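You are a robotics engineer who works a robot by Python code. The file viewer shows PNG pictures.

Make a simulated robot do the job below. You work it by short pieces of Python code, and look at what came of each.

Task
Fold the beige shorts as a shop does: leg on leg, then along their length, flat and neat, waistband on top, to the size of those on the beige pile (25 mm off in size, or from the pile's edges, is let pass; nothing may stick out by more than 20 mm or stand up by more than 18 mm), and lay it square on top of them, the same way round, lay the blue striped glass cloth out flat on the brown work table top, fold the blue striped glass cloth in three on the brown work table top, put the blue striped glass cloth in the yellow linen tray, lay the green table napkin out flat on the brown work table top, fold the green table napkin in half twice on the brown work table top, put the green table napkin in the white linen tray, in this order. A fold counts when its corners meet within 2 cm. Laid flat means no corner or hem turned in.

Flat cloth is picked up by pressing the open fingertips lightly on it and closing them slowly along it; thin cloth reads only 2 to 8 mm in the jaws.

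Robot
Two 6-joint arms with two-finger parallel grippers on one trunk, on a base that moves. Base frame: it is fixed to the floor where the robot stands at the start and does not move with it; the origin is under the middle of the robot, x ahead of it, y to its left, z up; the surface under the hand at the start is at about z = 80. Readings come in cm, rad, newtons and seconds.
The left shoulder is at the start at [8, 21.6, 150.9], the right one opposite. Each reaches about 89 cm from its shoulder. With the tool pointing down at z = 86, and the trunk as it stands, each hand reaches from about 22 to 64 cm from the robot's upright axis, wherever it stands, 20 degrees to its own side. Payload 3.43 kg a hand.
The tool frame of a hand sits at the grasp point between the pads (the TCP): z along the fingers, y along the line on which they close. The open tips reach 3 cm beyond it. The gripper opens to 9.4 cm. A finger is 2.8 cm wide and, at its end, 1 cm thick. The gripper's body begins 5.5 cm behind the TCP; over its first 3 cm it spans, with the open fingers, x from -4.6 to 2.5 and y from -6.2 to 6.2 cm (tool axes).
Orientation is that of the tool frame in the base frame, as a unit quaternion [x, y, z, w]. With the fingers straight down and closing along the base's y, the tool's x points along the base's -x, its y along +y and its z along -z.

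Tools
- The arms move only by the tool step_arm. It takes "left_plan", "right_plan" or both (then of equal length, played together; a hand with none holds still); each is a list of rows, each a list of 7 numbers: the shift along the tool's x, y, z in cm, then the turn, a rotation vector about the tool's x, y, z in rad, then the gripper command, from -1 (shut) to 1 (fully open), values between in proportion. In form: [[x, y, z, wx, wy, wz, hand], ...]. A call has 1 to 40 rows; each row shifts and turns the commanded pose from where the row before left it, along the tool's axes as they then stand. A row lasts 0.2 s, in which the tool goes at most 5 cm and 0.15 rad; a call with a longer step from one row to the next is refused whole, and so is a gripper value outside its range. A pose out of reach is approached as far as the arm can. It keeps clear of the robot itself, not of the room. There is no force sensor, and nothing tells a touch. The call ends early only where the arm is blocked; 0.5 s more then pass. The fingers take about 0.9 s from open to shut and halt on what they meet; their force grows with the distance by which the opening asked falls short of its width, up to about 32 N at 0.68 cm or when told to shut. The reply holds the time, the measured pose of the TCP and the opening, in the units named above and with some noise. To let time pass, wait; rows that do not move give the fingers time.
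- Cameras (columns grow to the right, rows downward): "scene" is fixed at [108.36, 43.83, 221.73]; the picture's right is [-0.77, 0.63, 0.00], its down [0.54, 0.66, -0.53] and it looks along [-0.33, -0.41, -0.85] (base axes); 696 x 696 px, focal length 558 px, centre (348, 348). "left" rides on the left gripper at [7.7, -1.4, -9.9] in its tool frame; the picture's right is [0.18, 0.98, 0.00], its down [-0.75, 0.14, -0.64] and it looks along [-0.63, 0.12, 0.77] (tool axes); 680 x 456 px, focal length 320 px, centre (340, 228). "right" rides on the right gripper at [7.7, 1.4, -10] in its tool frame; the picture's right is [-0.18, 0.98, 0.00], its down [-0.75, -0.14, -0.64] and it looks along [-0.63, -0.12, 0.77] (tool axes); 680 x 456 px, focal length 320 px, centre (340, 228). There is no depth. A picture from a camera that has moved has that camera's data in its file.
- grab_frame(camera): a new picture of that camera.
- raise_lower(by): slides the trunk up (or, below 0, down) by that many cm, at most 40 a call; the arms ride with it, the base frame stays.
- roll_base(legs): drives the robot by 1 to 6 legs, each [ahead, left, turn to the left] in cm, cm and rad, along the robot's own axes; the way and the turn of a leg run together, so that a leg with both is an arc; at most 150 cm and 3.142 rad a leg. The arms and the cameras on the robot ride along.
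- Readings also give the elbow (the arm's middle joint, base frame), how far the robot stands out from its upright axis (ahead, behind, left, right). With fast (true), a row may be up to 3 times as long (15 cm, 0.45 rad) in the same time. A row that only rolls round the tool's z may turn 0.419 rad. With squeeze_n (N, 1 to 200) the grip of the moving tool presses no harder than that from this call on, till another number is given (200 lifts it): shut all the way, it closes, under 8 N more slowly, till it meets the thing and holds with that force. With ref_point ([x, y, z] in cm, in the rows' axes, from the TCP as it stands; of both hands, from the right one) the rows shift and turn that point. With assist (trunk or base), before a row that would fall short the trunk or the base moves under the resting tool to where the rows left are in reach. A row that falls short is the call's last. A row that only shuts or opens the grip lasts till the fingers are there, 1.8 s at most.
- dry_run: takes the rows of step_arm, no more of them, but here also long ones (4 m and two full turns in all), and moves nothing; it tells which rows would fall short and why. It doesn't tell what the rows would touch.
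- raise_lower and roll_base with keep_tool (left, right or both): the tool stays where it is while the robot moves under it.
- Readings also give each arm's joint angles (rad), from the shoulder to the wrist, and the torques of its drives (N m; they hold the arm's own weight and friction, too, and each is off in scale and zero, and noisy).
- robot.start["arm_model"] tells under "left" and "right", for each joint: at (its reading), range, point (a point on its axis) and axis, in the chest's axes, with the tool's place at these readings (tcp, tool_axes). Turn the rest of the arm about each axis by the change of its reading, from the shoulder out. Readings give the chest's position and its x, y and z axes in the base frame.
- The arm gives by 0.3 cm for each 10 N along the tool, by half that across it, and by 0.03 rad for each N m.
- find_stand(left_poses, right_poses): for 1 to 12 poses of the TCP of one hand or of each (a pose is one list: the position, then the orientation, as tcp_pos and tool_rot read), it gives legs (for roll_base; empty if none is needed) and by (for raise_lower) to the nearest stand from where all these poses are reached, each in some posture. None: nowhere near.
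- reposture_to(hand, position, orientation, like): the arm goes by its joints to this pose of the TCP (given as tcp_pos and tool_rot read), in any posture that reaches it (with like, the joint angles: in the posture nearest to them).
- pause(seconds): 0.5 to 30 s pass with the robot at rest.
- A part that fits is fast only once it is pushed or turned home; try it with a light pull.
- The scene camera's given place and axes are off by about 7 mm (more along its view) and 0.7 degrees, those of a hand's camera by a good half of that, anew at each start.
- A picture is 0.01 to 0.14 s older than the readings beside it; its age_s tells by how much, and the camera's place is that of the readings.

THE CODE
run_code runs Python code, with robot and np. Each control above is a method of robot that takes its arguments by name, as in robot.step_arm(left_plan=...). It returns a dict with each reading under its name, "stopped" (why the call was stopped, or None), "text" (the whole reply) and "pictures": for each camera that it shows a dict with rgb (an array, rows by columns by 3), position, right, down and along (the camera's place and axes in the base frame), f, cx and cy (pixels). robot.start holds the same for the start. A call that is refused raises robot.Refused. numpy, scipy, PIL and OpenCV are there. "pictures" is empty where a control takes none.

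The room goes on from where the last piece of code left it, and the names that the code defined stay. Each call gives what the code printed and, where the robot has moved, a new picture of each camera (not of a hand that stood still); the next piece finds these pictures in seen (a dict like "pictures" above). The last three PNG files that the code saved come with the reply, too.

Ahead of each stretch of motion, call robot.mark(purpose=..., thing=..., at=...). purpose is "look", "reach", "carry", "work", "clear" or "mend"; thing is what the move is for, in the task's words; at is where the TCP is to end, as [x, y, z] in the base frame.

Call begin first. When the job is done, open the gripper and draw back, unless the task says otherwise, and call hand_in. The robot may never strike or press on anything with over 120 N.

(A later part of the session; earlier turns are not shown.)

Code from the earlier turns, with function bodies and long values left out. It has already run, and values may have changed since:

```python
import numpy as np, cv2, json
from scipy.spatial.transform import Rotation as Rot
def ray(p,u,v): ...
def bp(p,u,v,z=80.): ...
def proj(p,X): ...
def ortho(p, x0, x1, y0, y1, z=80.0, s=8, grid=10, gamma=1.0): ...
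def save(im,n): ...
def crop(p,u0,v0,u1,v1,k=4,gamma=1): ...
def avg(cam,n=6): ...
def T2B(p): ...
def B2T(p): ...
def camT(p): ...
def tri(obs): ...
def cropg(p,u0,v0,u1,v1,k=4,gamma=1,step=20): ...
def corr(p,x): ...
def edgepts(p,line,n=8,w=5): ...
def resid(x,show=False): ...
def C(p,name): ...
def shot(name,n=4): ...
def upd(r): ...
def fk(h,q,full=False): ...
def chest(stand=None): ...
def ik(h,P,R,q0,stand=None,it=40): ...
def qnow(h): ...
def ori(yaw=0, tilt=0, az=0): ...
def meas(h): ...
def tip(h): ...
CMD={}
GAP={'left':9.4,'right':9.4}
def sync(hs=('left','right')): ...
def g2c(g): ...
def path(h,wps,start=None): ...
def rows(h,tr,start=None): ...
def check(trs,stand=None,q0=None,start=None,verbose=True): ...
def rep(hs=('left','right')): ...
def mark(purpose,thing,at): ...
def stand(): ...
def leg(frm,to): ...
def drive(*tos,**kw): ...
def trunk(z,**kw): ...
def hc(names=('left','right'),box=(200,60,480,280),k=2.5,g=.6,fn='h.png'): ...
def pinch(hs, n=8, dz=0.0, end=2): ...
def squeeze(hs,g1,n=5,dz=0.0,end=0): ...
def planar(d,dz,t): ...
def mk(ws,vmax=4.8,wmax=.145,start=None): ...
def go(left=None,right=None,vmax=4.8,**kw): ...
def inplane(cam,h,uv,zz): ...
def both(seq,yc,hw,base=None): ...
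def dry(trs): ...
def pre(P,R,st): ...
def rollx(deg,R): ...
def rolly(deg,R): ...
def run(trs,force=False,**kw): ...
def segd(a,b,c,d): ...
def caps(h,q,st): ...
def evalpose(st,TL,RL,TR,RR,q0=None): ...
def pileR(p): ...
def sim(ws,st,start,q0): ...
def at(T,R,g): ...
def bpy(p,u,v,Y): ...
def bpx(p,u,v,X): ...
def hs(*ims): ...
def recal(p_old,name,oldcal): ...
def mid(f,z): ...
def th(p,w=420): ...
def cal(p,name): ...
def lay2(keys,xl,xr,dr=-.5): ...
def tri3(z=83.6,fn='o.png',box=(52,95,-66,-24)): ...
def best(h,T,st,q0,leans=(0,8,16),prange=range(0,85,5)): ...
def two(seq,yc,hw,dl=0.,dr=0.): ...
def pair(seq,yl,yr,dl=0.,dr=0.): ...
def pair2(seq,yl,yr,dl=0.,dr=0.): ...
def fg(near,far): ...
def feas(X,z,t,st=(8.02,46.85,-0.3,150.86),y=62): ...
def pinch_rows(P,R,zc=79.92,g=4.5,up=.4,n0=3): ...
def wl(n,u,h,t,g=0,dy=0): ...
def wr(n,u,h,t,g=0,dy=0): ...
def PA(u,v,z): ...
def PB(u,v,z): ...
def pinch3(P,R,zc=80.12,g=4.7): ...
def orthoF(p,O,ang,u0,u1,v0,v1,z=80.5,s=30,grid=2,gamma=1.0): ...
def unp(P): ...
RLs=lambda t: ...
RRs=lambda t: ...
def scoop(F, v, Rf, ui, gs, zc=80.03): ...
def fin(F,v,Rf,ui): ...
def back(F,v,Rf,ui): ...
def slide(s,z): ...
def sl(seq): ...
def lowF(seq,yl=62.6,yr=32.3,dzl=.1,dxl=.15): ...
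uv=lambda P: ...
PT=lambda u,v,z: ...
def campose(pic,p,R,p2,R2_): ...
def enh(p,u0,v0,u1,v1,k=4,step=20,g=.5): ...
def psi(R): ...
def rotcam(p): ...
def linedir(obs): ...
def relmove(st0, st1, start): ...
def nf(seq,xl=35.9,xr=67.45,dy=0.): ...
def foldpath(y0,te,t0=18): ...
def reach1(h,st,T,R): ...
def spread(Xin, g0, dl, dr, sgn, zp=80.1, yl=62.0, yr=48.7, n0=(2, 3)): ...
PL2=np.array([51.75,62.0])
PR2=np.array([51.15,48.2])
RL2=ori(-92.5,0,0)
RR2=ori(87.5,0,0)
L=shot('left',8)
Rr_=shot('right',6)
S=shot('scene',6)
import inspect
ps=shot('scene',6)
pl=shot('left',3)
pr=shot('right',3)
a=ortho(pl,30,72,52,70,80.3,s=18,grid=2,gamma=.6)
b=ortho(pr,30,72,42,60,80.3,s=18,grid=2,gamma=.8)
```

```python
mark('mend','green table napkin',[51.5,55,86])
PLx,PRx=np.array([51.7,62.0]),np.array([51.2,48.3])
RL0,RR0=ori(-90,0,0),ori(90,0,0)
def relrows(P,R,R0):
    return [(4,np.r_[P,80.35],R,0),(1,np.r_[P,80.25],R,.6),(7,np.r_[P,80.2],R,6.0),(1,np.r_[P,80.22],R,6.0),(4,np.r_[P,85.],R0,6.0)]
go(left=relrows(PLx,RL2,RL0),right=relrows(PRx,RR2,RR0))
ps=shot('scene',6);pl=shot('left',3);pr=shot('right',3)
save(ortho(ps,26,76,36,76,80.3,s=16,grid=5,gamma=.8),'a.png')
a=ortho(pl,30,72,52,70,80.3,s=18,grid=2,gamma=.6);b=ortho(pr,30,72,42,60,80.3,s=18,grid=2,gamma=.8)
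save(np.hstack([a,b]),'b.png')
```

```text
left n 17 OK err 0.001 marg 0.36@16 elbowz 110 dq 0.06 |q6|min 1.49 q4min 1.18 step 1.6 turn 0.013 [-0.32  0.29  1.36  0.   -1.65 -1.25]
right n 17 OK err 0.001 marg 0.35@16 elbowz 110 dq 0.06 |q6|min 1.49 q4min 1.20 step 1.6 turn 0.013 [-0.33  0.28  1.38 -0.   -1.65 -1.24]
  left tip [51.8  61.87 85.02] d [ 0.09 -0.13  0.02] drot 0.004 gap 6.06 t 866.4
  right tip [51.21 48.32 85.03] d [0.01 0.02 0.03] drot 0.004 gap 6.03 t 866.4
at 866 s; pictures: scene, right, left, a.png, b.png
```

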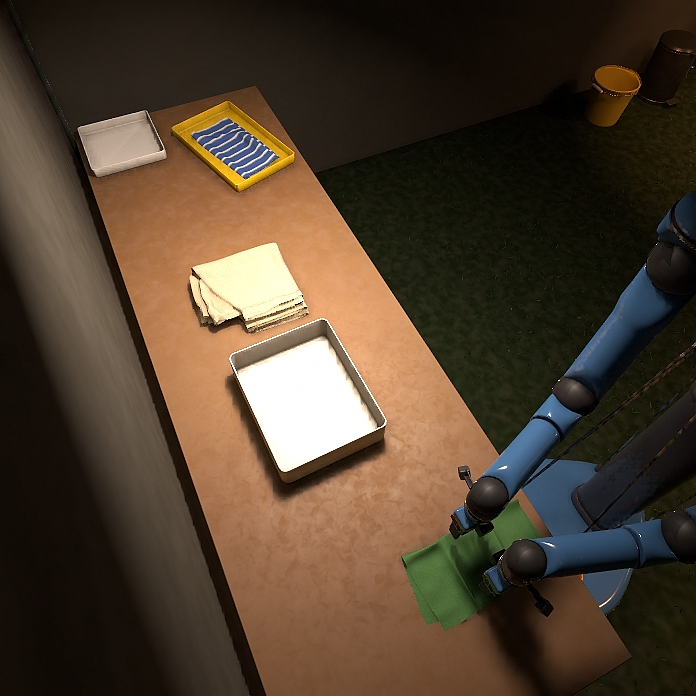

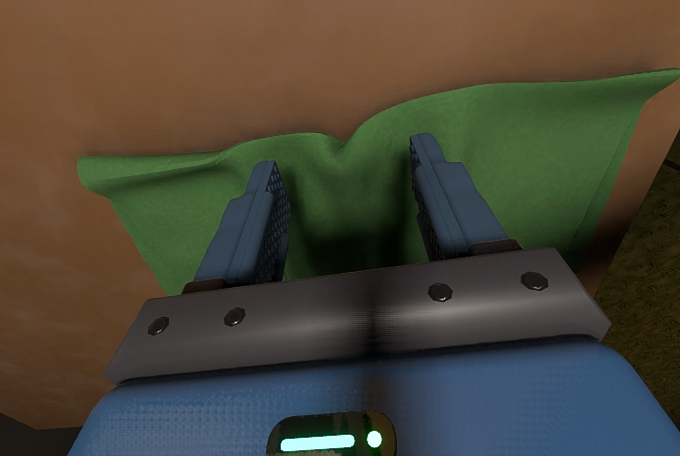

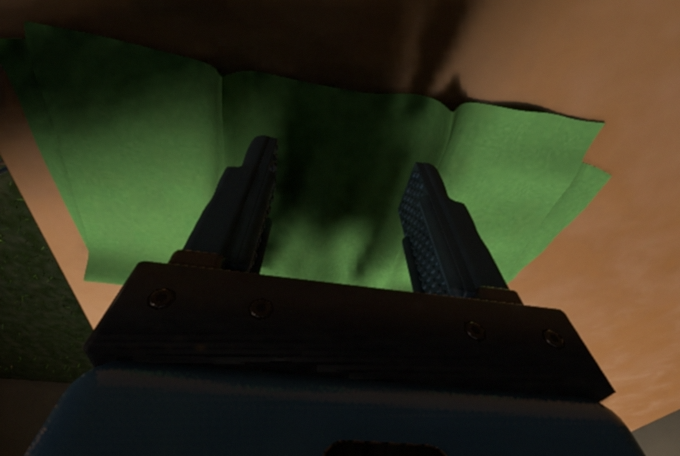

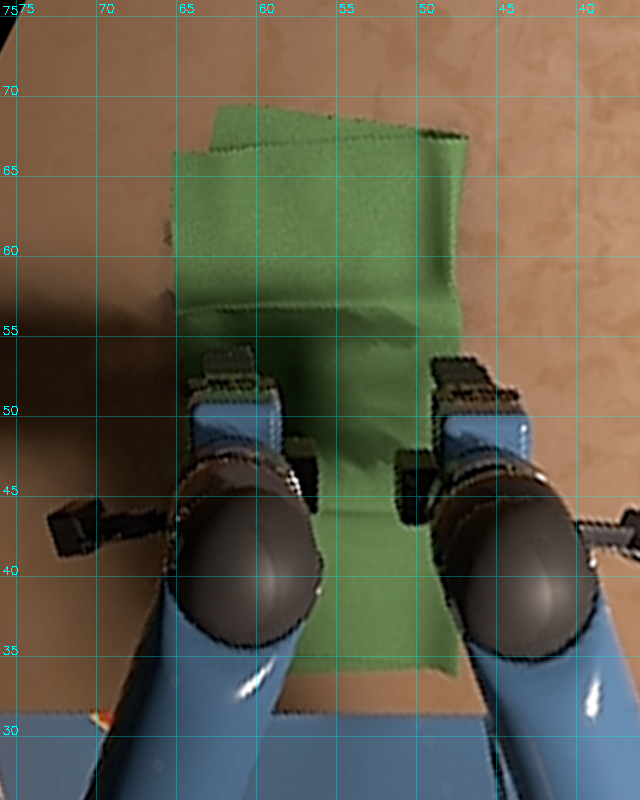

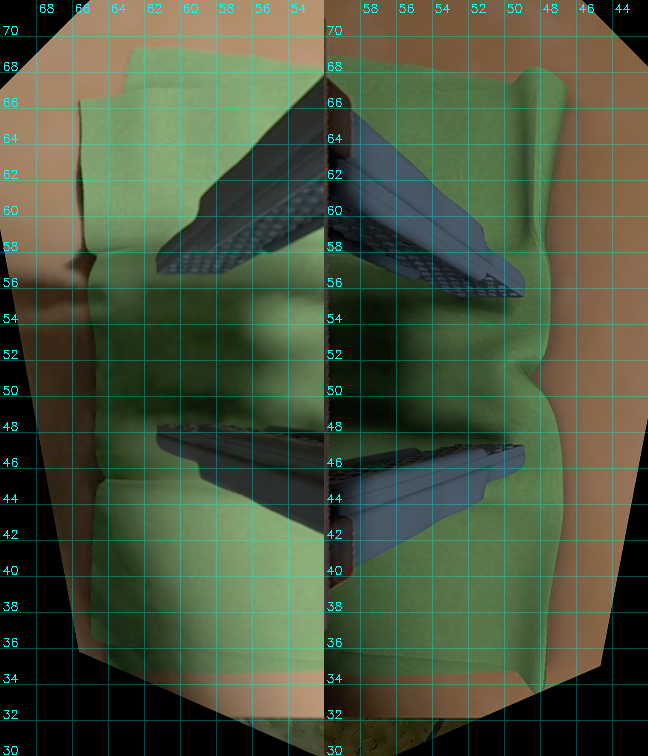

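```python
a=ortho(pl,30,48,52,68,80.2,s=40,grid=1,gamma=.5);b=ortho(pr,30,48,44,60,80.2,s=40,grid=1,gamma=.7)
save(np.hstack([a,b]),'a.png')
im=pl['rgb'][0:320,0:260];im=(255*(im/255.)**.5).astype(np.uint8)
save(cv2.resize(im,None,fx=3,fy=3,interpolation=cv2.INTER_CUBIC),'b.png')
```

```text
at 866 s; pictures: a.png, b.png
```

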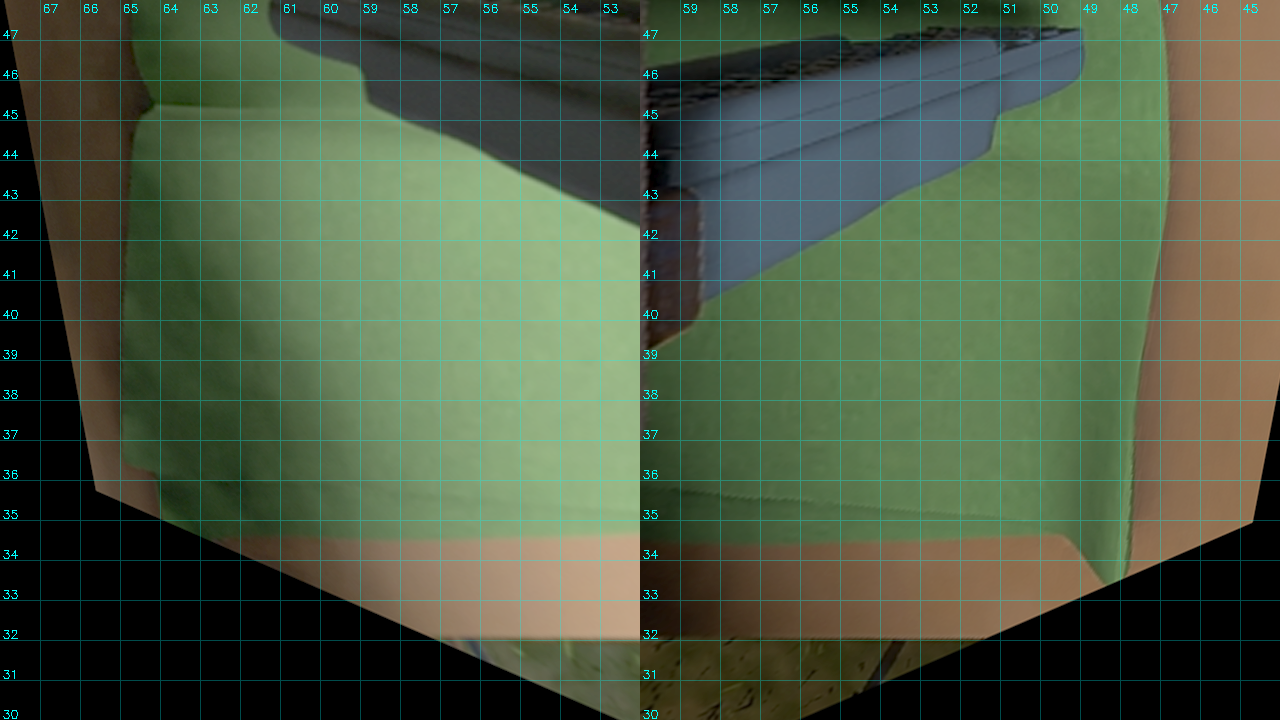

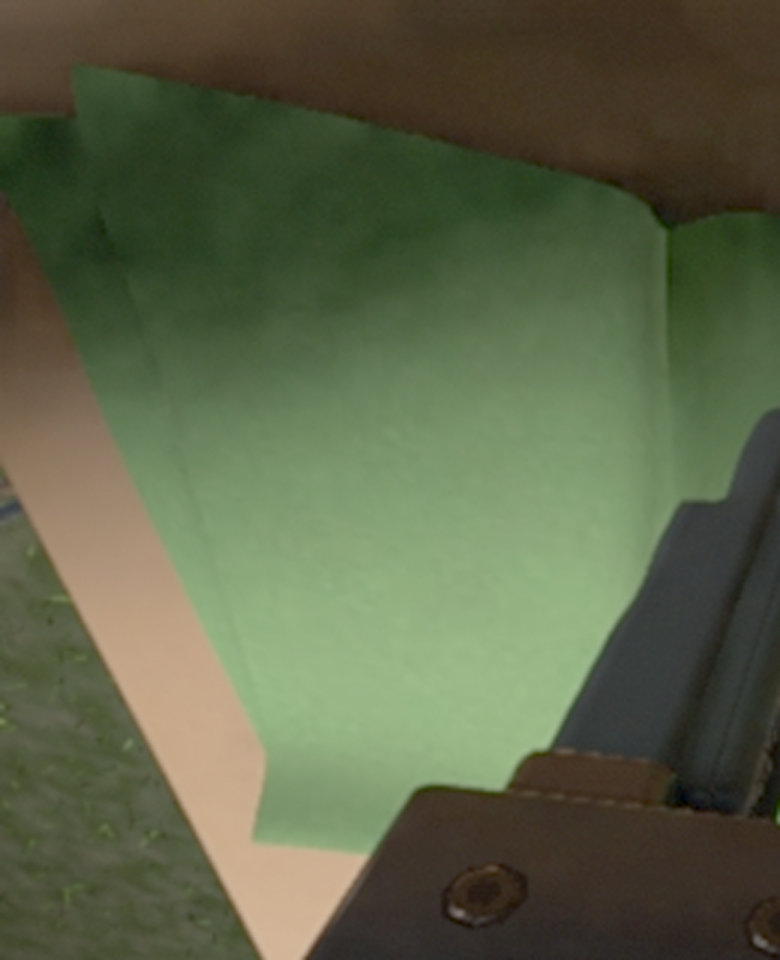

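```python
mark('mend','green table napkin',[36,61.9,84])
RJ=ori(-90,2.2,0)
go(left=[(7,[36.3,61.9,83.2],RJ,3.6),(2,[36.05,61.9,81.3],RJ,3.6)],right=[(7,[40.6,48.3,84.],RR0,3.),(2,[40.4,48.3,83.],RR0,3.)])
pl=shot('left',4);pr=shot('right',3)
a=ortho(pl,30,48,52,68,80.2,s=40,grid=1,gamma=.5);b=ortho(pr,30,48,44,60,80.2,s=40,grid=1,gamma=.7)
save(np.hstack([a,b]),'a.png')
im=pl['rgb'][40:300,180:480];im=(255*(im/255.)**.5).astype(np.uint8)
save(cv2.resize(im,None,fx=3.5,fy=3.5,interpolation=cv2.INTER_CUBIC),'b.png')
```

```text
left n 9 OK err 0.001 marg 0.33@3 elbowz 107 dq 0.10 |q6|min 1.58 q4min 1.39 step 3.3 turn 0.007 [-0.5  -0.14  1.75 -0.02 -1.58 -1.07]
right n 9 OK err 0.000 marg 0.31@4 elbowz 107 dq 0.07 |q6|min 1.66 q4min 1.40 step 2.2 turn 0.000 [-0.43 -0.01  1.67 -0.   -1.67 -1.14]
  left tip [36.11 62.02 81.17] d [ 0.07  0.13 -0.13] drot 0.006 gap 3.66 t 868.7
  right tip [40.35 48.25 83.04] d [-0.05 -0.06  0.04] drot 0.004 gap 3.04 t 868.7
at 869 s; pictures: scene, right, left, a.png, b.png
```

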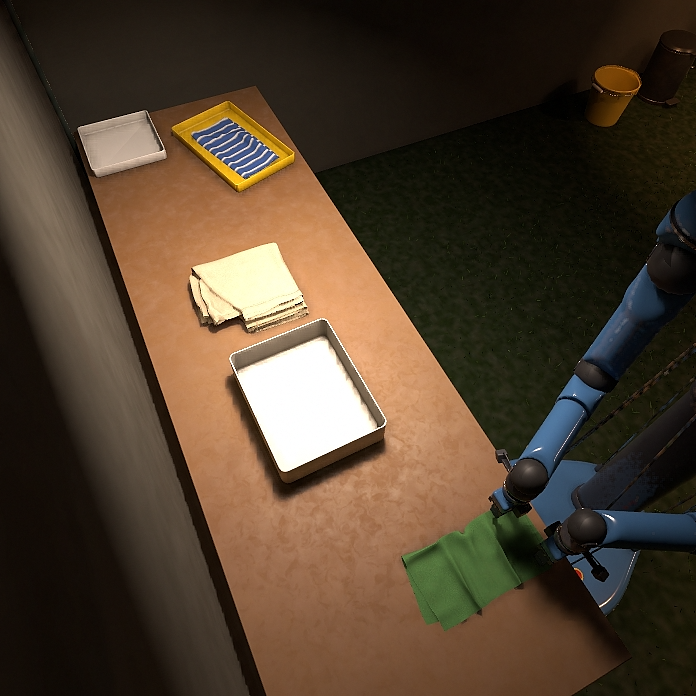

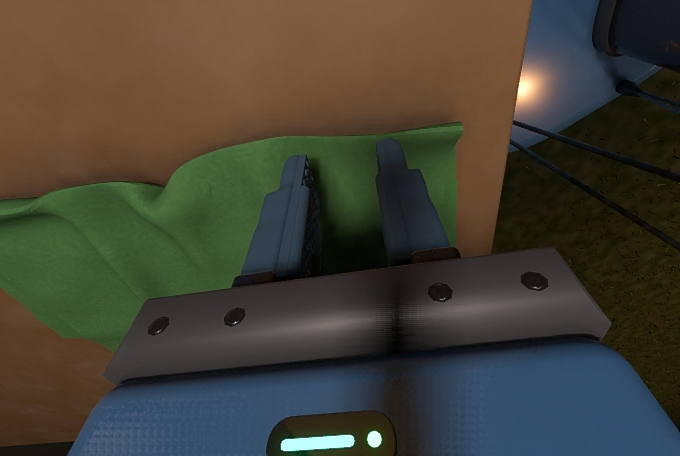

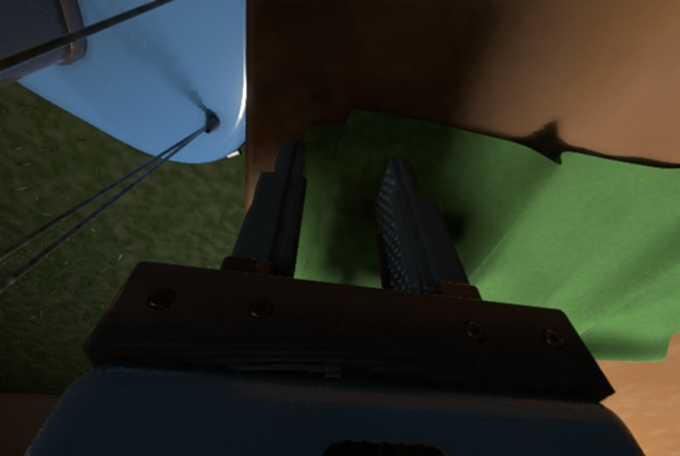

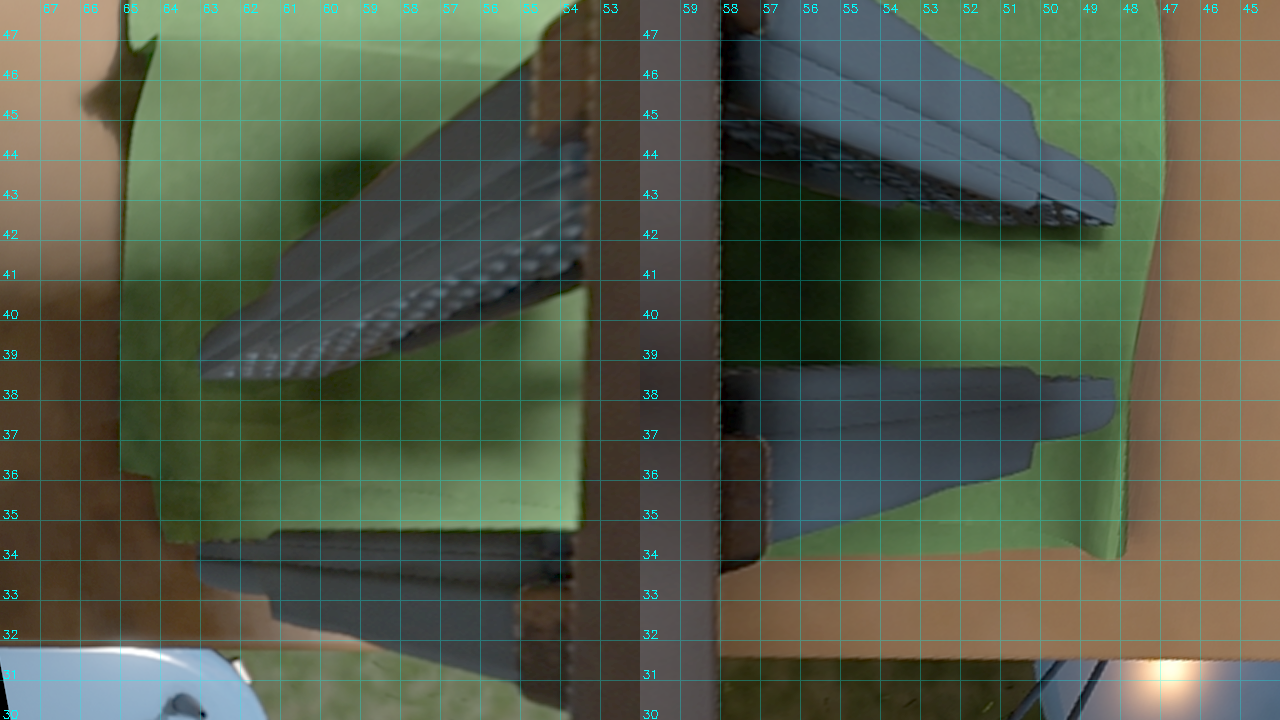

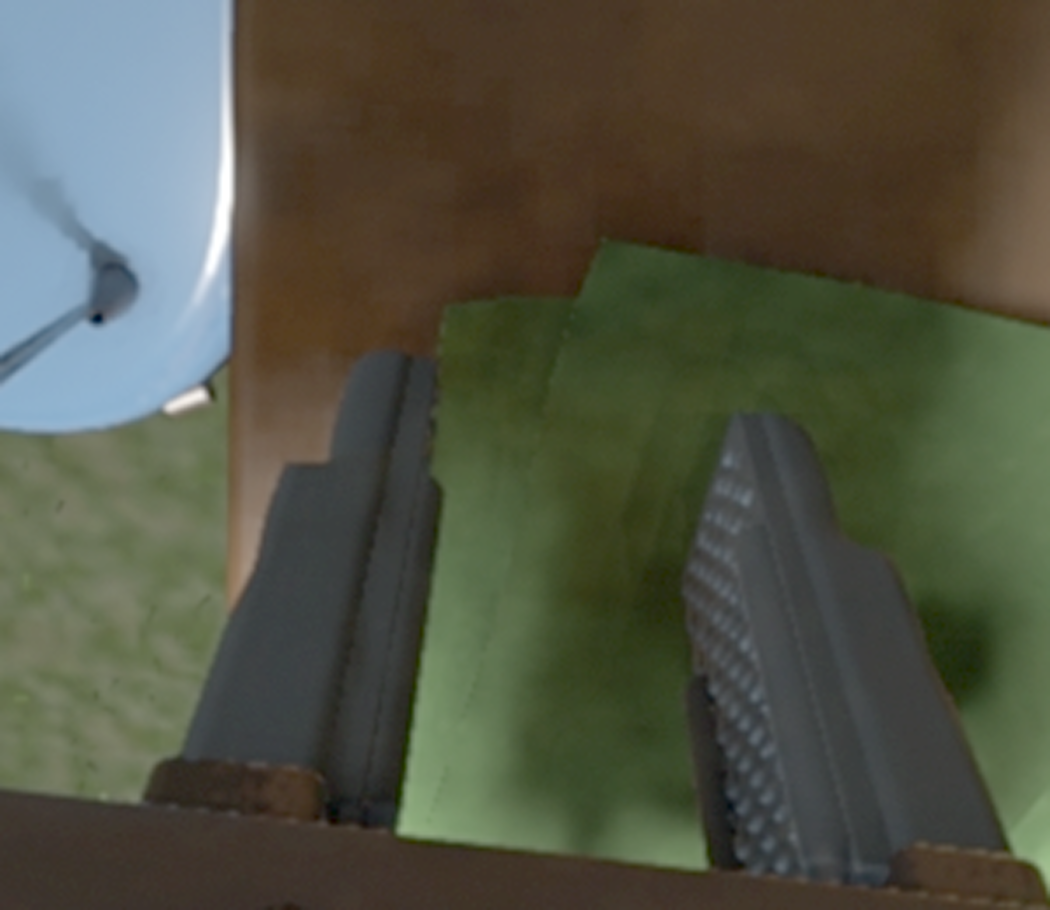

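```python
c0=36.52;g0_=3.6;dj=1.3;yj=61.85
go(left=[(2,[c0,yj,80.5],RJ,g0_),(2,[c0,yj,80.12],RJ,g0_),(1,[c0,yj,80.10],RJ,g0_),(5,[c0-dj/2,yj,80.10],RJ,g0_-dj),(1,[c0-dj/2,yj,80.12],RJ,g0_-dj),(3,[c0-dj/2+.1,yj,82.2],RJ,g0_-dj)])
pl=shot('left',4);pr=shot('right',3)
a=ortho(pl,30,48,52,68,80.2,s=40,grid=1,gamma=.5);b=ortho(pr,30,48,44,60,80.2,s=40,grid=1,gamma=.7)
save(np.hstack([a,b]),'a.png')
im=pl['rgb'][40:300,180:480];im=(255*(im/255.)**.5).astype(np.uint8)
save(cv2.resize(im,None,fx=3.5,fy=3.5,interpolation=cv2.INTER_CUBIC),'b.png')
```

```text
left n 14 OK err 0.001 marg 0.40@13 elbowz 107 dq 0.03 |q6|min 1.54 q4min 1.70 step 1.0 turn 0.000 [-0.5  -0.14  1.78 -0.02 -1.61 -1.07]
  left tip [36.04 61.82 82.2 ] d [ 0.08 -0.02  0.  ] drot 0.006 gap 2.32 t 872.5
at 873 s; pictures: scene, left, a.png, b.png
```

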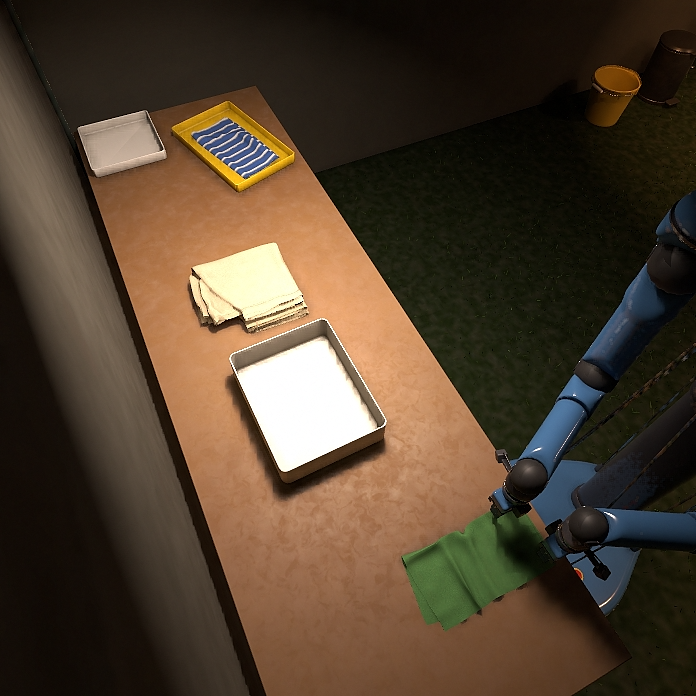

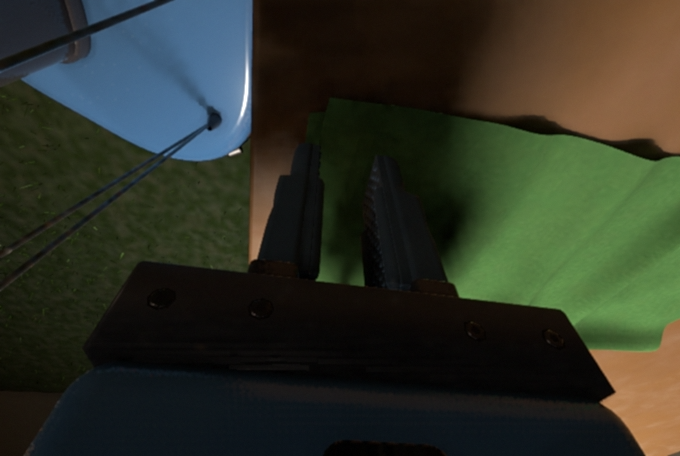

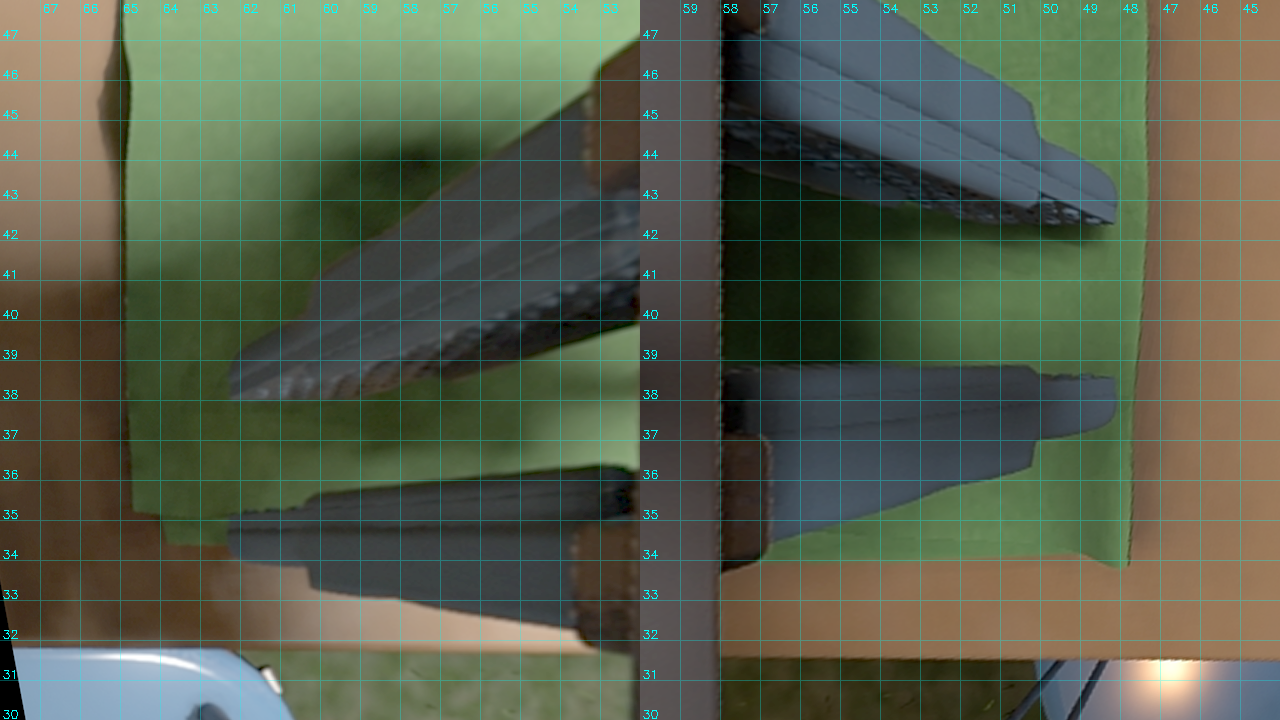

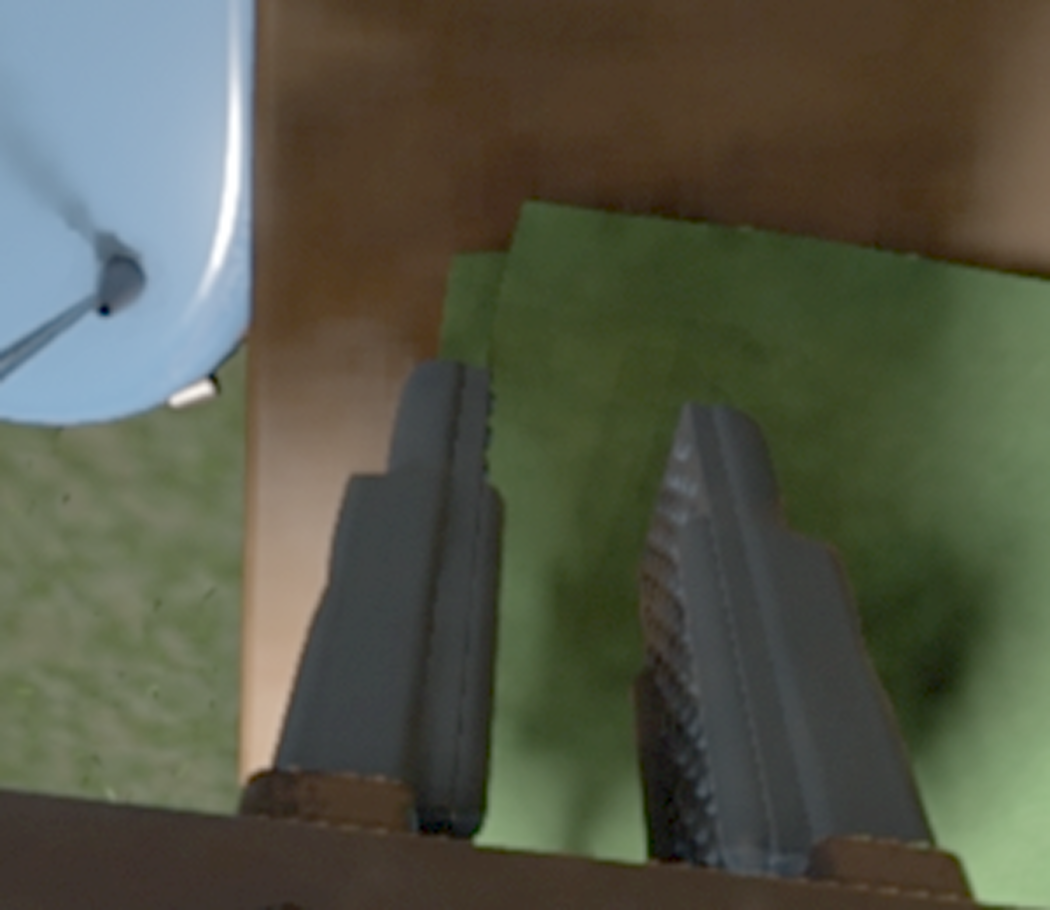

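```python
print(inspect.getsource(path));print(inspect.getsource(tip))
for k,v in list(globals().items()):
    if isinstance(v,list) and len(v) and isinstance(v[0],tuple) and len(v[0])==5 and all(np.isscalar(x) for x in v[0]): print(k,v)
import linecache
hits=[k for k in linecache.cache if 'lowF(' in ''.join(linecache.cache[k][2] if len(linecache.cache[k])>2 else [])]
print(hits)
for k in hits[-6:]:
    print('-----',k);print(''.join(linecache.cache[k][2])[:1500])
```

```text
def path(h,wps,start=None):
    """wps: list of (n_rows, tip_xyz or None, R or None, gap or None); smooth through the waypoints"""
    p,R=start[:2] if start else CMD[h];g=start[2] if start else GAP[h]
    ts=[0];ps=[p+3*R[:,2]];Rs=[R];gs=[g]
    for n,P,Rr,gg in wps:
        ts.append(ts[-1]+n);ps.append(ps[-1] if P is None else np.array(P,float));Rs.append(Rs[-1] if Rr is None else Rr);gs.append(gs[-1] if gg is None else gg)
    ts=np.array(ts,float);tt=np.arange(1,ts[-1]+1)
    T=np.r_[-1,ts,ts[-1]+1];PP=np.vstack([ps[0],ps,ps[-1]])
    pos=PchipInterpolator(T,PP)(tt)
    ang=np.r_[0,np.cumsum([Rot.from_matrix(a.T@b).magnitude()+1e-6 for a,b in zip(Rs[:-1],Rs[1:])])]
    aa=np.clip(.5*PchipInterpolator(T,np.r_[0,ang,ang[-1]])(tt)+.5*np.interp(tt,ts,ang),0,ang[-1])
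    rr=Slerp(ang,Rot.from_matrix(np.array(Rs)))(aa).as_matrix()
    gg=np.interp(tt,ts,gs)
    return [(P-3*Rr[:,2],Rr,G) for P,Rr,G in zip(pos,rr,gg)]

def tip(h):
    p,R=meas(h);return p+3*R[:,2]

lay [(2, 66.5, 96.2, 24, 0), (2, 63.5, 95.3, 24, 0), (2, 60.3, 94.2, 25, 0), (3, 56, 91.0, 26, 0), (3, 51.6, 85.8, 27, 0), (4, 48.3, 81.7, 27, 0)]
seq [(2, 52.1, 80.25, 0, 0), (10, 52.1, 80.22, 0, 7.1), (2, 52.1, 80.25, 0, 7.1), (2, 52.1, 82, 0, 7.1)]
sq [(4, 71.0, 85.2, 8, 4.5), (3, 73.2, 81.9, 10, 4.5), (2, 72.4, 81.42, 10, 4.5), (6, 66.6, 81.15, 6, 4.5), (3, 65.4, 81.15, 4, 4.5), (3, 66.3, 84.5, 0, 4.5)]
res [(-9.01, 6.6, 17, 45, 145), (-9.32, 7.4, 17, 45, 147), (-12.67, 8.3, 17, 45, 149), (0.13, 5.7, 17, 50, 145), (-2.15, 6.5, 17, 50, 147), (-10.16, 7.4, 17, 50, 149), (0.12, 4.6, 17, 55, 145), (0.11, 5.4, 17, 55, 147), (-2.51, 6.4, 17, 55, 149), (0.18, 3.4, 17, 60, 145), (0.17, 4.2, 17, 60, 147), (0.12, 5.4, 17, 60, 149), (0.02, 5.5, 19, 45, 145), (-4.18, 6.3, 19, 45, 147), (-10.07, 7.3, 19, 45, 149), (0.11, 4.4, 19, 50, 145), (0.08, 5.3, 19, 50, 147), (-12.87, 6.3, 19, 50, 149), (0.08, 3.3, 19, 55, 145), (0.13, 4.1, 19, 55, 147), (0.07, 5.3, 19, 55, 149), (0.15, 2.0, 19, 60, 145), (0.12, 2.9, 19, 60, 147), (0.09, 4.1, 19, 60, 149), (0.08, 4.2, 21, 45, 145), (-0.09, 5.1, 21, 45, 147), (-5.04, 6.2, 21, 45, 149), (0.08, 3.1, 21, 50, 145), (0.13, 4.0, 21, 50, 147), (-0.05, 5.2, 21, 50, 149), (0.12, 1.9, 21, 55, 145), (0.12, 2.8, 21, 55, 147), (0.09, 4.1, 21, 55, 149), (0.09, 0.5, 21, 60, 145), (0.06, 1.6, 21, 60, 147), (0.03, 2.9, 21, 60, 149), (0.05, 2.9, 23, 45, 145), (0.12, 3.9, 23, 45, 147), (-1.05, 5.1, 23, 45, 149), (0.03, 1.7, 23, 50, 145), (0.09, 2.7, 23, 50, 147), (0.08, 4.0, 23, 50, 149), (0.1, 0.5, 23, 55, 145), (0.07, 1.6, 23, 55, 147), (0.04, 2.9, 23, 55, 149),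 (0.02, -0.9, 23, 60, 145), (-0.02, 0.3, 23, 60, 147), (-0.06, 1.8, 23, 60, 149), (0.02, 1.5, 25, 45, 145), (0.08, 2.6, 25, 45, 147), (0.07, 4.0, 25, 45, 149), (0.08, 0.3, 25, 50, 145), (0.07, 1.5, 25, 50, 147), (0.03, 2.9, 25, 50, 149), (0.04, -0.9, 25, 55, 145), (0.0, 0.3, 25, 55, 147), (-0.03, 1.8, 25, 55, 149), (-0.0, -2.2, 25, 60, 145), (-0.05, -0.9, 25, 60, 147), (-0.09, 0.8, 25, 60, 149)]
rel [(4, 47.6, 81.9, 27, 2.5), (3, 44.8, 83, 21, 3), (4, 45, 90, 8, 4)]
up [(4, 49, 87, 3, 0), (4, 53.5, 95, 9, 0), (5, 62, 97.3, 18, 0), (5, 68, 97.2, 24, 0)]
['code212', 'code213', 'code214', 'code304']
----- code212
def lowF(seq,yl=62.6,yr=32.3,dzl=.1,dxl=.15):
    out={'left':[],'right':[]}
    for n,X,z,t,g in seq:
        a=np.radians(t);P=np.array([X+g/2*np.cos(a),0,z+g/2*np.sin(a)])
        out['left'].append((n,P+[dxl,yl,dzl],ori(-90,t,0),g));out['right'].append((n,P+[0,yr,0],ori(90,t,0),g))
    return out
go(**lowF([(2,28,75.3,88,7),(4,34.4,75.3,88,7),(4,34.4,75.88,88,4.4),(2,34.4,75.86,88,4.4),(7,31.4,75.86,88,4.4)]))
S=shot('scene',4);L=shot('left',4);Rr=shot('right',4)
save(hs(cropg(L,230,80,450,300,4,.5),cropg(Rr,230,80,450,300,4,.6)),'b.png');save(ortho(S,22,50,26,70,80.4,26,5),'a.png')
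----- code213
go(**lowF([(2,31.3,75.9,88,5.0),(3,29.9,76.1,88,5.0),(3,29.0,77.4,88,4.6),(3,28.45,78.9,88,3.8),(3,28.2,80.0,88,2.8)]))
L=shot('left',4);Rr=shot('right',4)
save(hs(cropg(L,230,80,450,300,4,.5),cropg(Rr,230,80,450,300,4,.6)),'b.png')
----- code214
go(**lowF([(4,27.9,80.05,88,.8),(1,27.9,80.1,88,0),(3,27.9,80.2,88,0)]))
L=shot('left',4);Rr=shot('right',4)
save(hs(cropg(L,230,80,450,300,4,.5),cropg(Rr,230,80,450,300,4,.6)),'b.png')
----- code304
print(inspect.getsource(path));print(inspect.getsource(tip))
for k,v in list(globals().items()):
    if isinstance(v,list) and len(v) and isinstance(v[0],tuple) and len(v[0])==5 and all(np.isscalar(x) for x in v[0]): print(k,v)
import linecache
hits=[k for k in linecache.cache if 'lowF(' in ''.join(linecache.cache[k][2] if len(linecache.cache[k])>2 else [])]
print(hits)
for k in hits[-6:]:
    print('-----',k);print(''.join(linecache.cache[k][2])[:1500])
at 873 s; pictures: none, as the robot has not moved
```

```python
mark('work','green table napkin',[33.9,62,83.2])
w=pair([(4,40.4,82,0,3.),(3,40.4,80.2,0,3.),(1,40.4,80.14,0,3.),(9,33.85,80.14,0,3.),(1,33.85,80.2,0,3.),(3,34.1,84,0,3.)],62.0,48.4,dl=-.05)
go(**w)
ps=shot('scene',6);pl=shot('left',4);pr=shot('right',3)
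save(ortho(ps,22,72,36,76,80.3,s=16,grid=5,gamma=.8),'a.png')
a=ortho(pl,24,42,52,68,80.2,s=40,grid=1,gamma=.5);b=ortho(pr,24,42,44,60,80.2,s=40,grid=1,gamma=.7)
save(np.hstack([a,b]),'b.png')
```

```text
left n 21 OK err 0.001 marg 0.31@20 elbowz 107 dq 0.06 |q6|min 1.57 q4min 1.58 step 1.8 turn 0.011 [-0.51 -0.17  1.87  0.   -1.7  -1.06]
right n 21 OK err 0.001 marg 0.31@20 elbowz 107 dq 0.06 |q6|min 1.57 q4min 1.57 step 1.8 turn 0.000 [-0.53 -0.16  1.86 -0.   -1.7  -1.04]
  left tip [34.25 62.05 84.08] d [0.19 0.04 0.08] drot 0.005 gap 3.03 t 877.1
  right tip [34.12 48.48 84.  ] d [0.02 0.07 0.  ] drot 0.004 gap 3.04 t 877.1
at 877 s; pictures: scene, right, left, a.png, b.png
```

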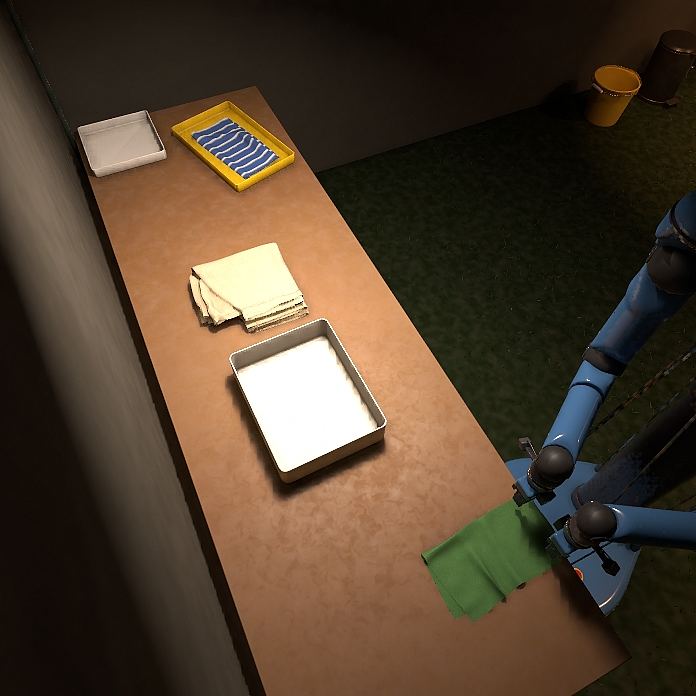

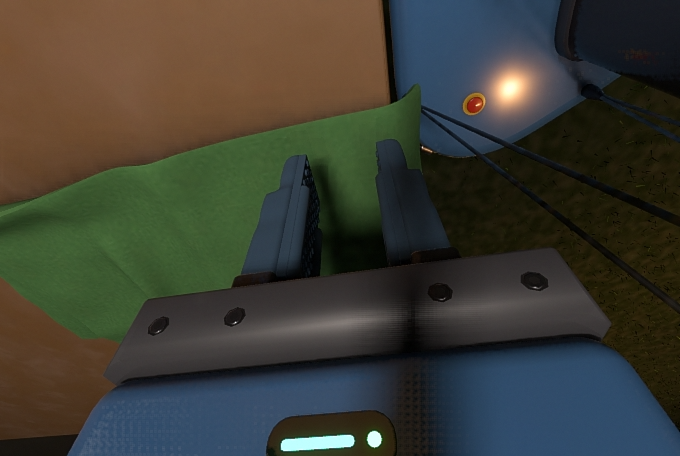

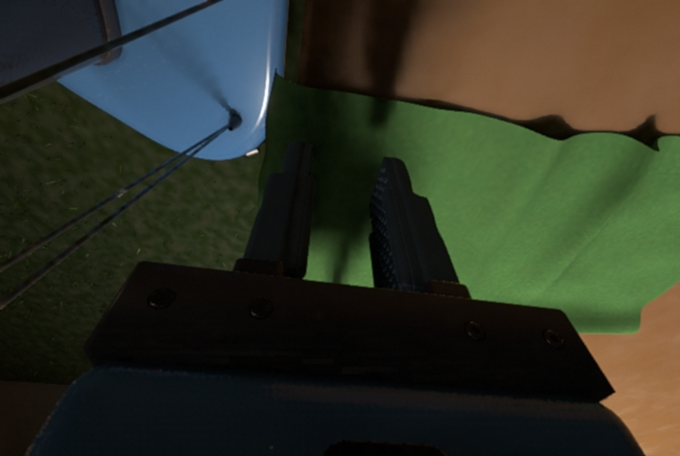

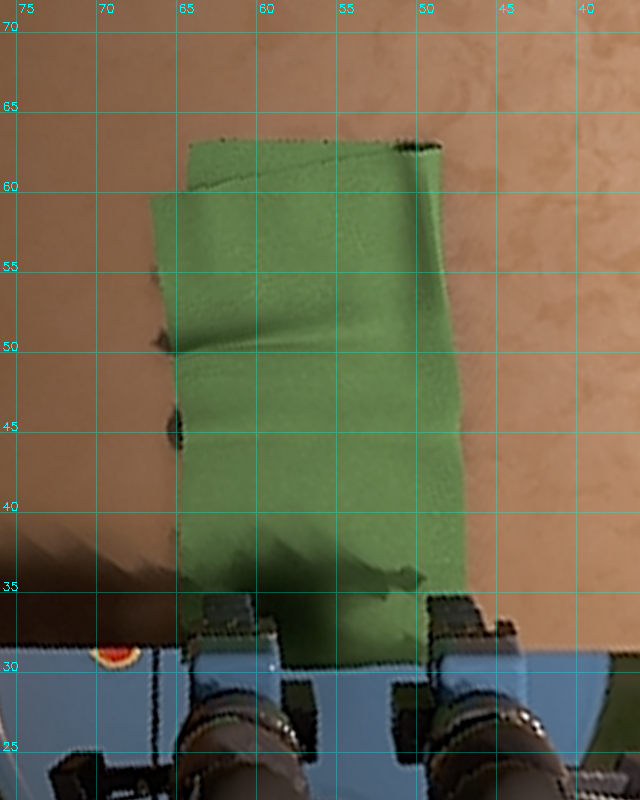

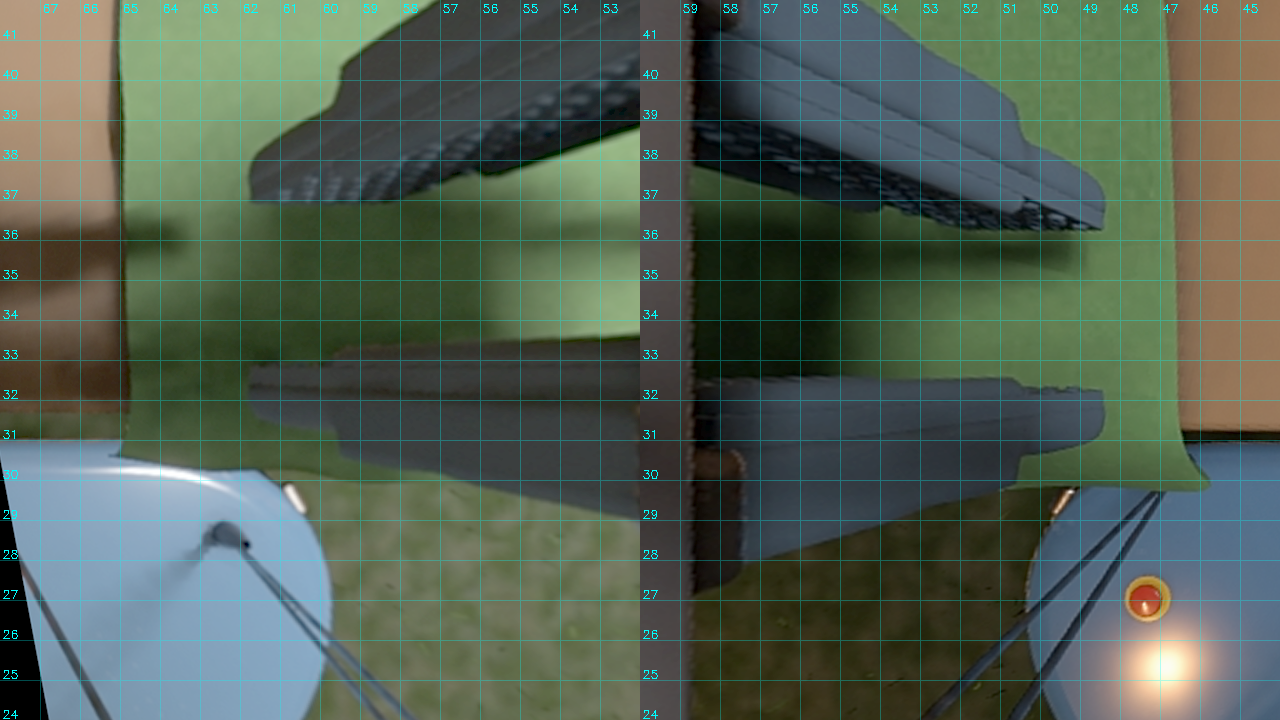

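```python
s0=stand();q0={h:qnow(h) for h in('left','right')}
YL,YR=62.4,48.6
for sx,tz in((-14,138),(-17,138),(-17,140)):
    st=(sx,55.5,0,tz);Rz=Rot.from_euler('z',-s0[2]).as_matrix()
    start={h:(Rz@(CMD[h][0]-[s0[0],s0[1],0])+[st[0],st[1],tz-s0[3]],Rz@CMD[h][1],GAP[h]) for h in q0}
    print(sx,tz,[(start[h][0]+3*start[h][1][:,2]).round(1) for h in start])
    s1,q1=sim(pair([(5,20,78.5,40,5),(7,26,78.8,88,7)],YL,YR),st,start,q0)
    s2,q2=sim(lowF([(4,33,75.3,88,6),(4,31,76,88,5),(8,29,80,88,0)],YL,YR),st,s1,q1)
    s3,q3=sim(pair([(4,30,85,76,0),(6,31,98,50,0),(6,29.5,114.5,30,0),(3,27.5,109,30,0)],YL,YR),st,s2,q2)
    s4,q4=sim(pair([(8,47,107,30,0),(6,56,94,30,0),(8,36.3,82,50,0)],YL,YR),st,s3,q3)
```

```text
-14 138 [array([19.7, 62.6, 78.4]), array([19.7, 49. , 78.4])]
left n 13 OK err 0.000 marg 0.38@0 elbowz 102 dq 0.21 |q6|min 1.00 q4min 1.17 step 1.1 turn 0.139 [-1.04 -0.26  1.17 -1.89 -1.14  0.72]
right n 13 OK err 0.000 marg 0.38@0 elbowz 102 dq 0.21 |q6|min 1.00 q4min 1.17 step 1.1 turn 0.139 [-1.04 -0.26  1.17 -1.89 -1.14  0.72]
left n 16 OK err 0.001 marg 0.74@3 elbowz 102 dq 0.11 |q6|min 0.93 q4min 1.05 step 2.5 turn 0.000 [-0.9  -0.25  1.22 -1.96 -1.01  0.71]
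right n 16 OK err 0.001 marg 0.74@3 elbowz 102 dq 0.11 |q6|min 0.93 q4min 1.04 step 2.4 turn 0.000 [-0.9  -0.25  1.21 -1.96 -1.02  0.71]
left n 19 BAD err 0.000 marg -0.37@15 elbowz 102 dq 0.23 |q6|min 0.80 q4min 1.29 step 3.8 turn 0.079 [-0.59  0.14  2.54 -0.35 -2.2  -1.26]
right n 19 BAD err 0.000 marg -0.37@15 elbowz 102 dq 0.23 |q6|min 0.80 q4min 1.29 step 3.8 turn 0.079 [-0.59  0.14  2.54 -0.35 -2.2  -1.26]
left n 22 BAD err 0.000 marg -0.18@0 elbowz 102 dq 0.13 |q6|min 0.83 q4min 1.37 step 4.2 turn 0.054 [-0.54 -0.19  1.73 -0.57 -0.83 -0.8 ]
right n 22 BAD err 0.000 marg -0.18@0 elbowz 102 dq 0.13 |q6|min 0.83 q4min 1.37 step 4.2 turn 0.054 [-0.54 -0.19  1.73 -0.57 -0.83 -0.8 ]
-17 138 [array([16.7, 62.6, 78.4]), array([16.7, 49. , 78.4])]
left n 13 OK err 0.000 marg 0.38@0 elbowz 102 dq 0.25 |q6|min 0.86 q4min 1.14 step 1.0 turn 0.139 [-0.9  -0.22  1.14 -1.99 -1.03  0.76]
right n 13 OK err 0.000 marg 0.38@0 elbowz 102 dq 0.25 |q6|min 0.86 q4min 1.14 step 1.0 turn 0.139 [-0.9  -0.22  1.14 -1.99 -1.03  0.76]
left n 16 OK err 0.000 marg 0.65@3 elbowz 102 dq 0.09 |q6|min 0.87 q4min 0.98 step 2.5 turn 0.000 [-0.78 -0.2   1.17 -2.05 -0.92  0.74]
right n 16 OK err 0.000 marg 0.66@3 elbowz 102 dq 0.09 |q6|min 0.88 q4min 0.98 step 2.4 turn 0.000 [-0.79 -0.2   1.17 -2.05 -0.93  0.75]
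left n 19 BAD err 0.001 marg -0.32@15 elbowz 102 dq 0.25 |q6|min 0.71 q4min 1.25 step 3.8 turn 0.079 [-0.53  0.19  2.46 -0.31 -2.16 -1.28]
right n 19 BAD err 0.001 marg -0.32@15 elbowz 102 dq 0.25 |q6|min 0.71 q4min 1.25 step 3.8 turn 0.079 [-0.53  0.19  2.46 -0.31 -2.16 -1.28]
left n 22 BAD err 0.000 marg -0.15@0 elbowz 102 dq 0.13 |q6|min 0.81 q4min 1.21 step 4.2 turn 0.054 [-0.49 -0.12  1.67 -0.52 -0.81 -0.86]
right n 22 BAD err 0.000 marg -0.15@0 elbowz 102 dq 0.13 |q6|min 0.81 q4min 1.21 step 4.2 turn 0.054 [-0.49 -0.12  1.66 -0.53 -0.81 -0.86]
-17 140 [array([16.7, 62.6, 80.4]), array([16.7, 49. , 80.4])]
left n 13 OK err 0.000 marg 0.39@0 elbowz 104 dq 0.26 |q6|min 0.84 q4min 1.00 step 1.0 turn 0.139 [-0.9  -0.17  1.   -2.03 -1.07  0.84]
right n 13 OK err 0.000 marg 0.39@0 elbowz 104 dq 0.26 |q6|min 0.84 q4min 1.00 step 1.0 turn 0.139 [-0.9  -0.17  1.   -2.03 -1.07  0.84]
left n 16 OK err 0.000 marg 0.59@3 elbowz 104 dq 0.09 |q6|min 0.93 q4min 0.82 step 2.5 turn 0.000 [-0.78 -0.15  1.05 -2.1  -0.96  0.83]
right n 16 OK err 0.000 marg 0.59@3 elbowz 104 dq 0.09 |q6|min 0.94 q4min 0.82 step 2.4 turn 0.000 [-0.79 -0.15  1.04 -2.1  -0.96  0.83]
left n 19 BAD err 0.001 marg -0.25@15 elbowz 104 dq 0.27 |q6|min 0.70 q4min 1.13 step 3.8 turn 0.079 [-0.53  0.13  2.44 -0.3  -2.09 -1.25]
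right n 19 BAD err 0.001 marg -0.25@15 elbowz 104 dq 0.27 |q6|min 0.70 q4min 1.13 step 3.8 turn 0.079 [-0.53  0.13  2.44 -0.3  -2.09 -1.25]
left n 22 BAD err 0.000 marg -0.08@0 elbowz 104 dq 0.13 |q6|min 0.75 q4min 1.16 step 4.2 turn 0.054 [-0.49 -0.11  1.59 -0.56 -0.75 -0.81]
right n 22 BAD err 0.000 marg -0.08@0 elbowz 104 dq 0.13 |q6|min 0.75 q4min 1.16 step 4.2 turn 0.054 [-0.49 -0.11  1.59 -0.56 -0.75 -0.81]
at 877 s; pictures: none, as the robot has not moved
```

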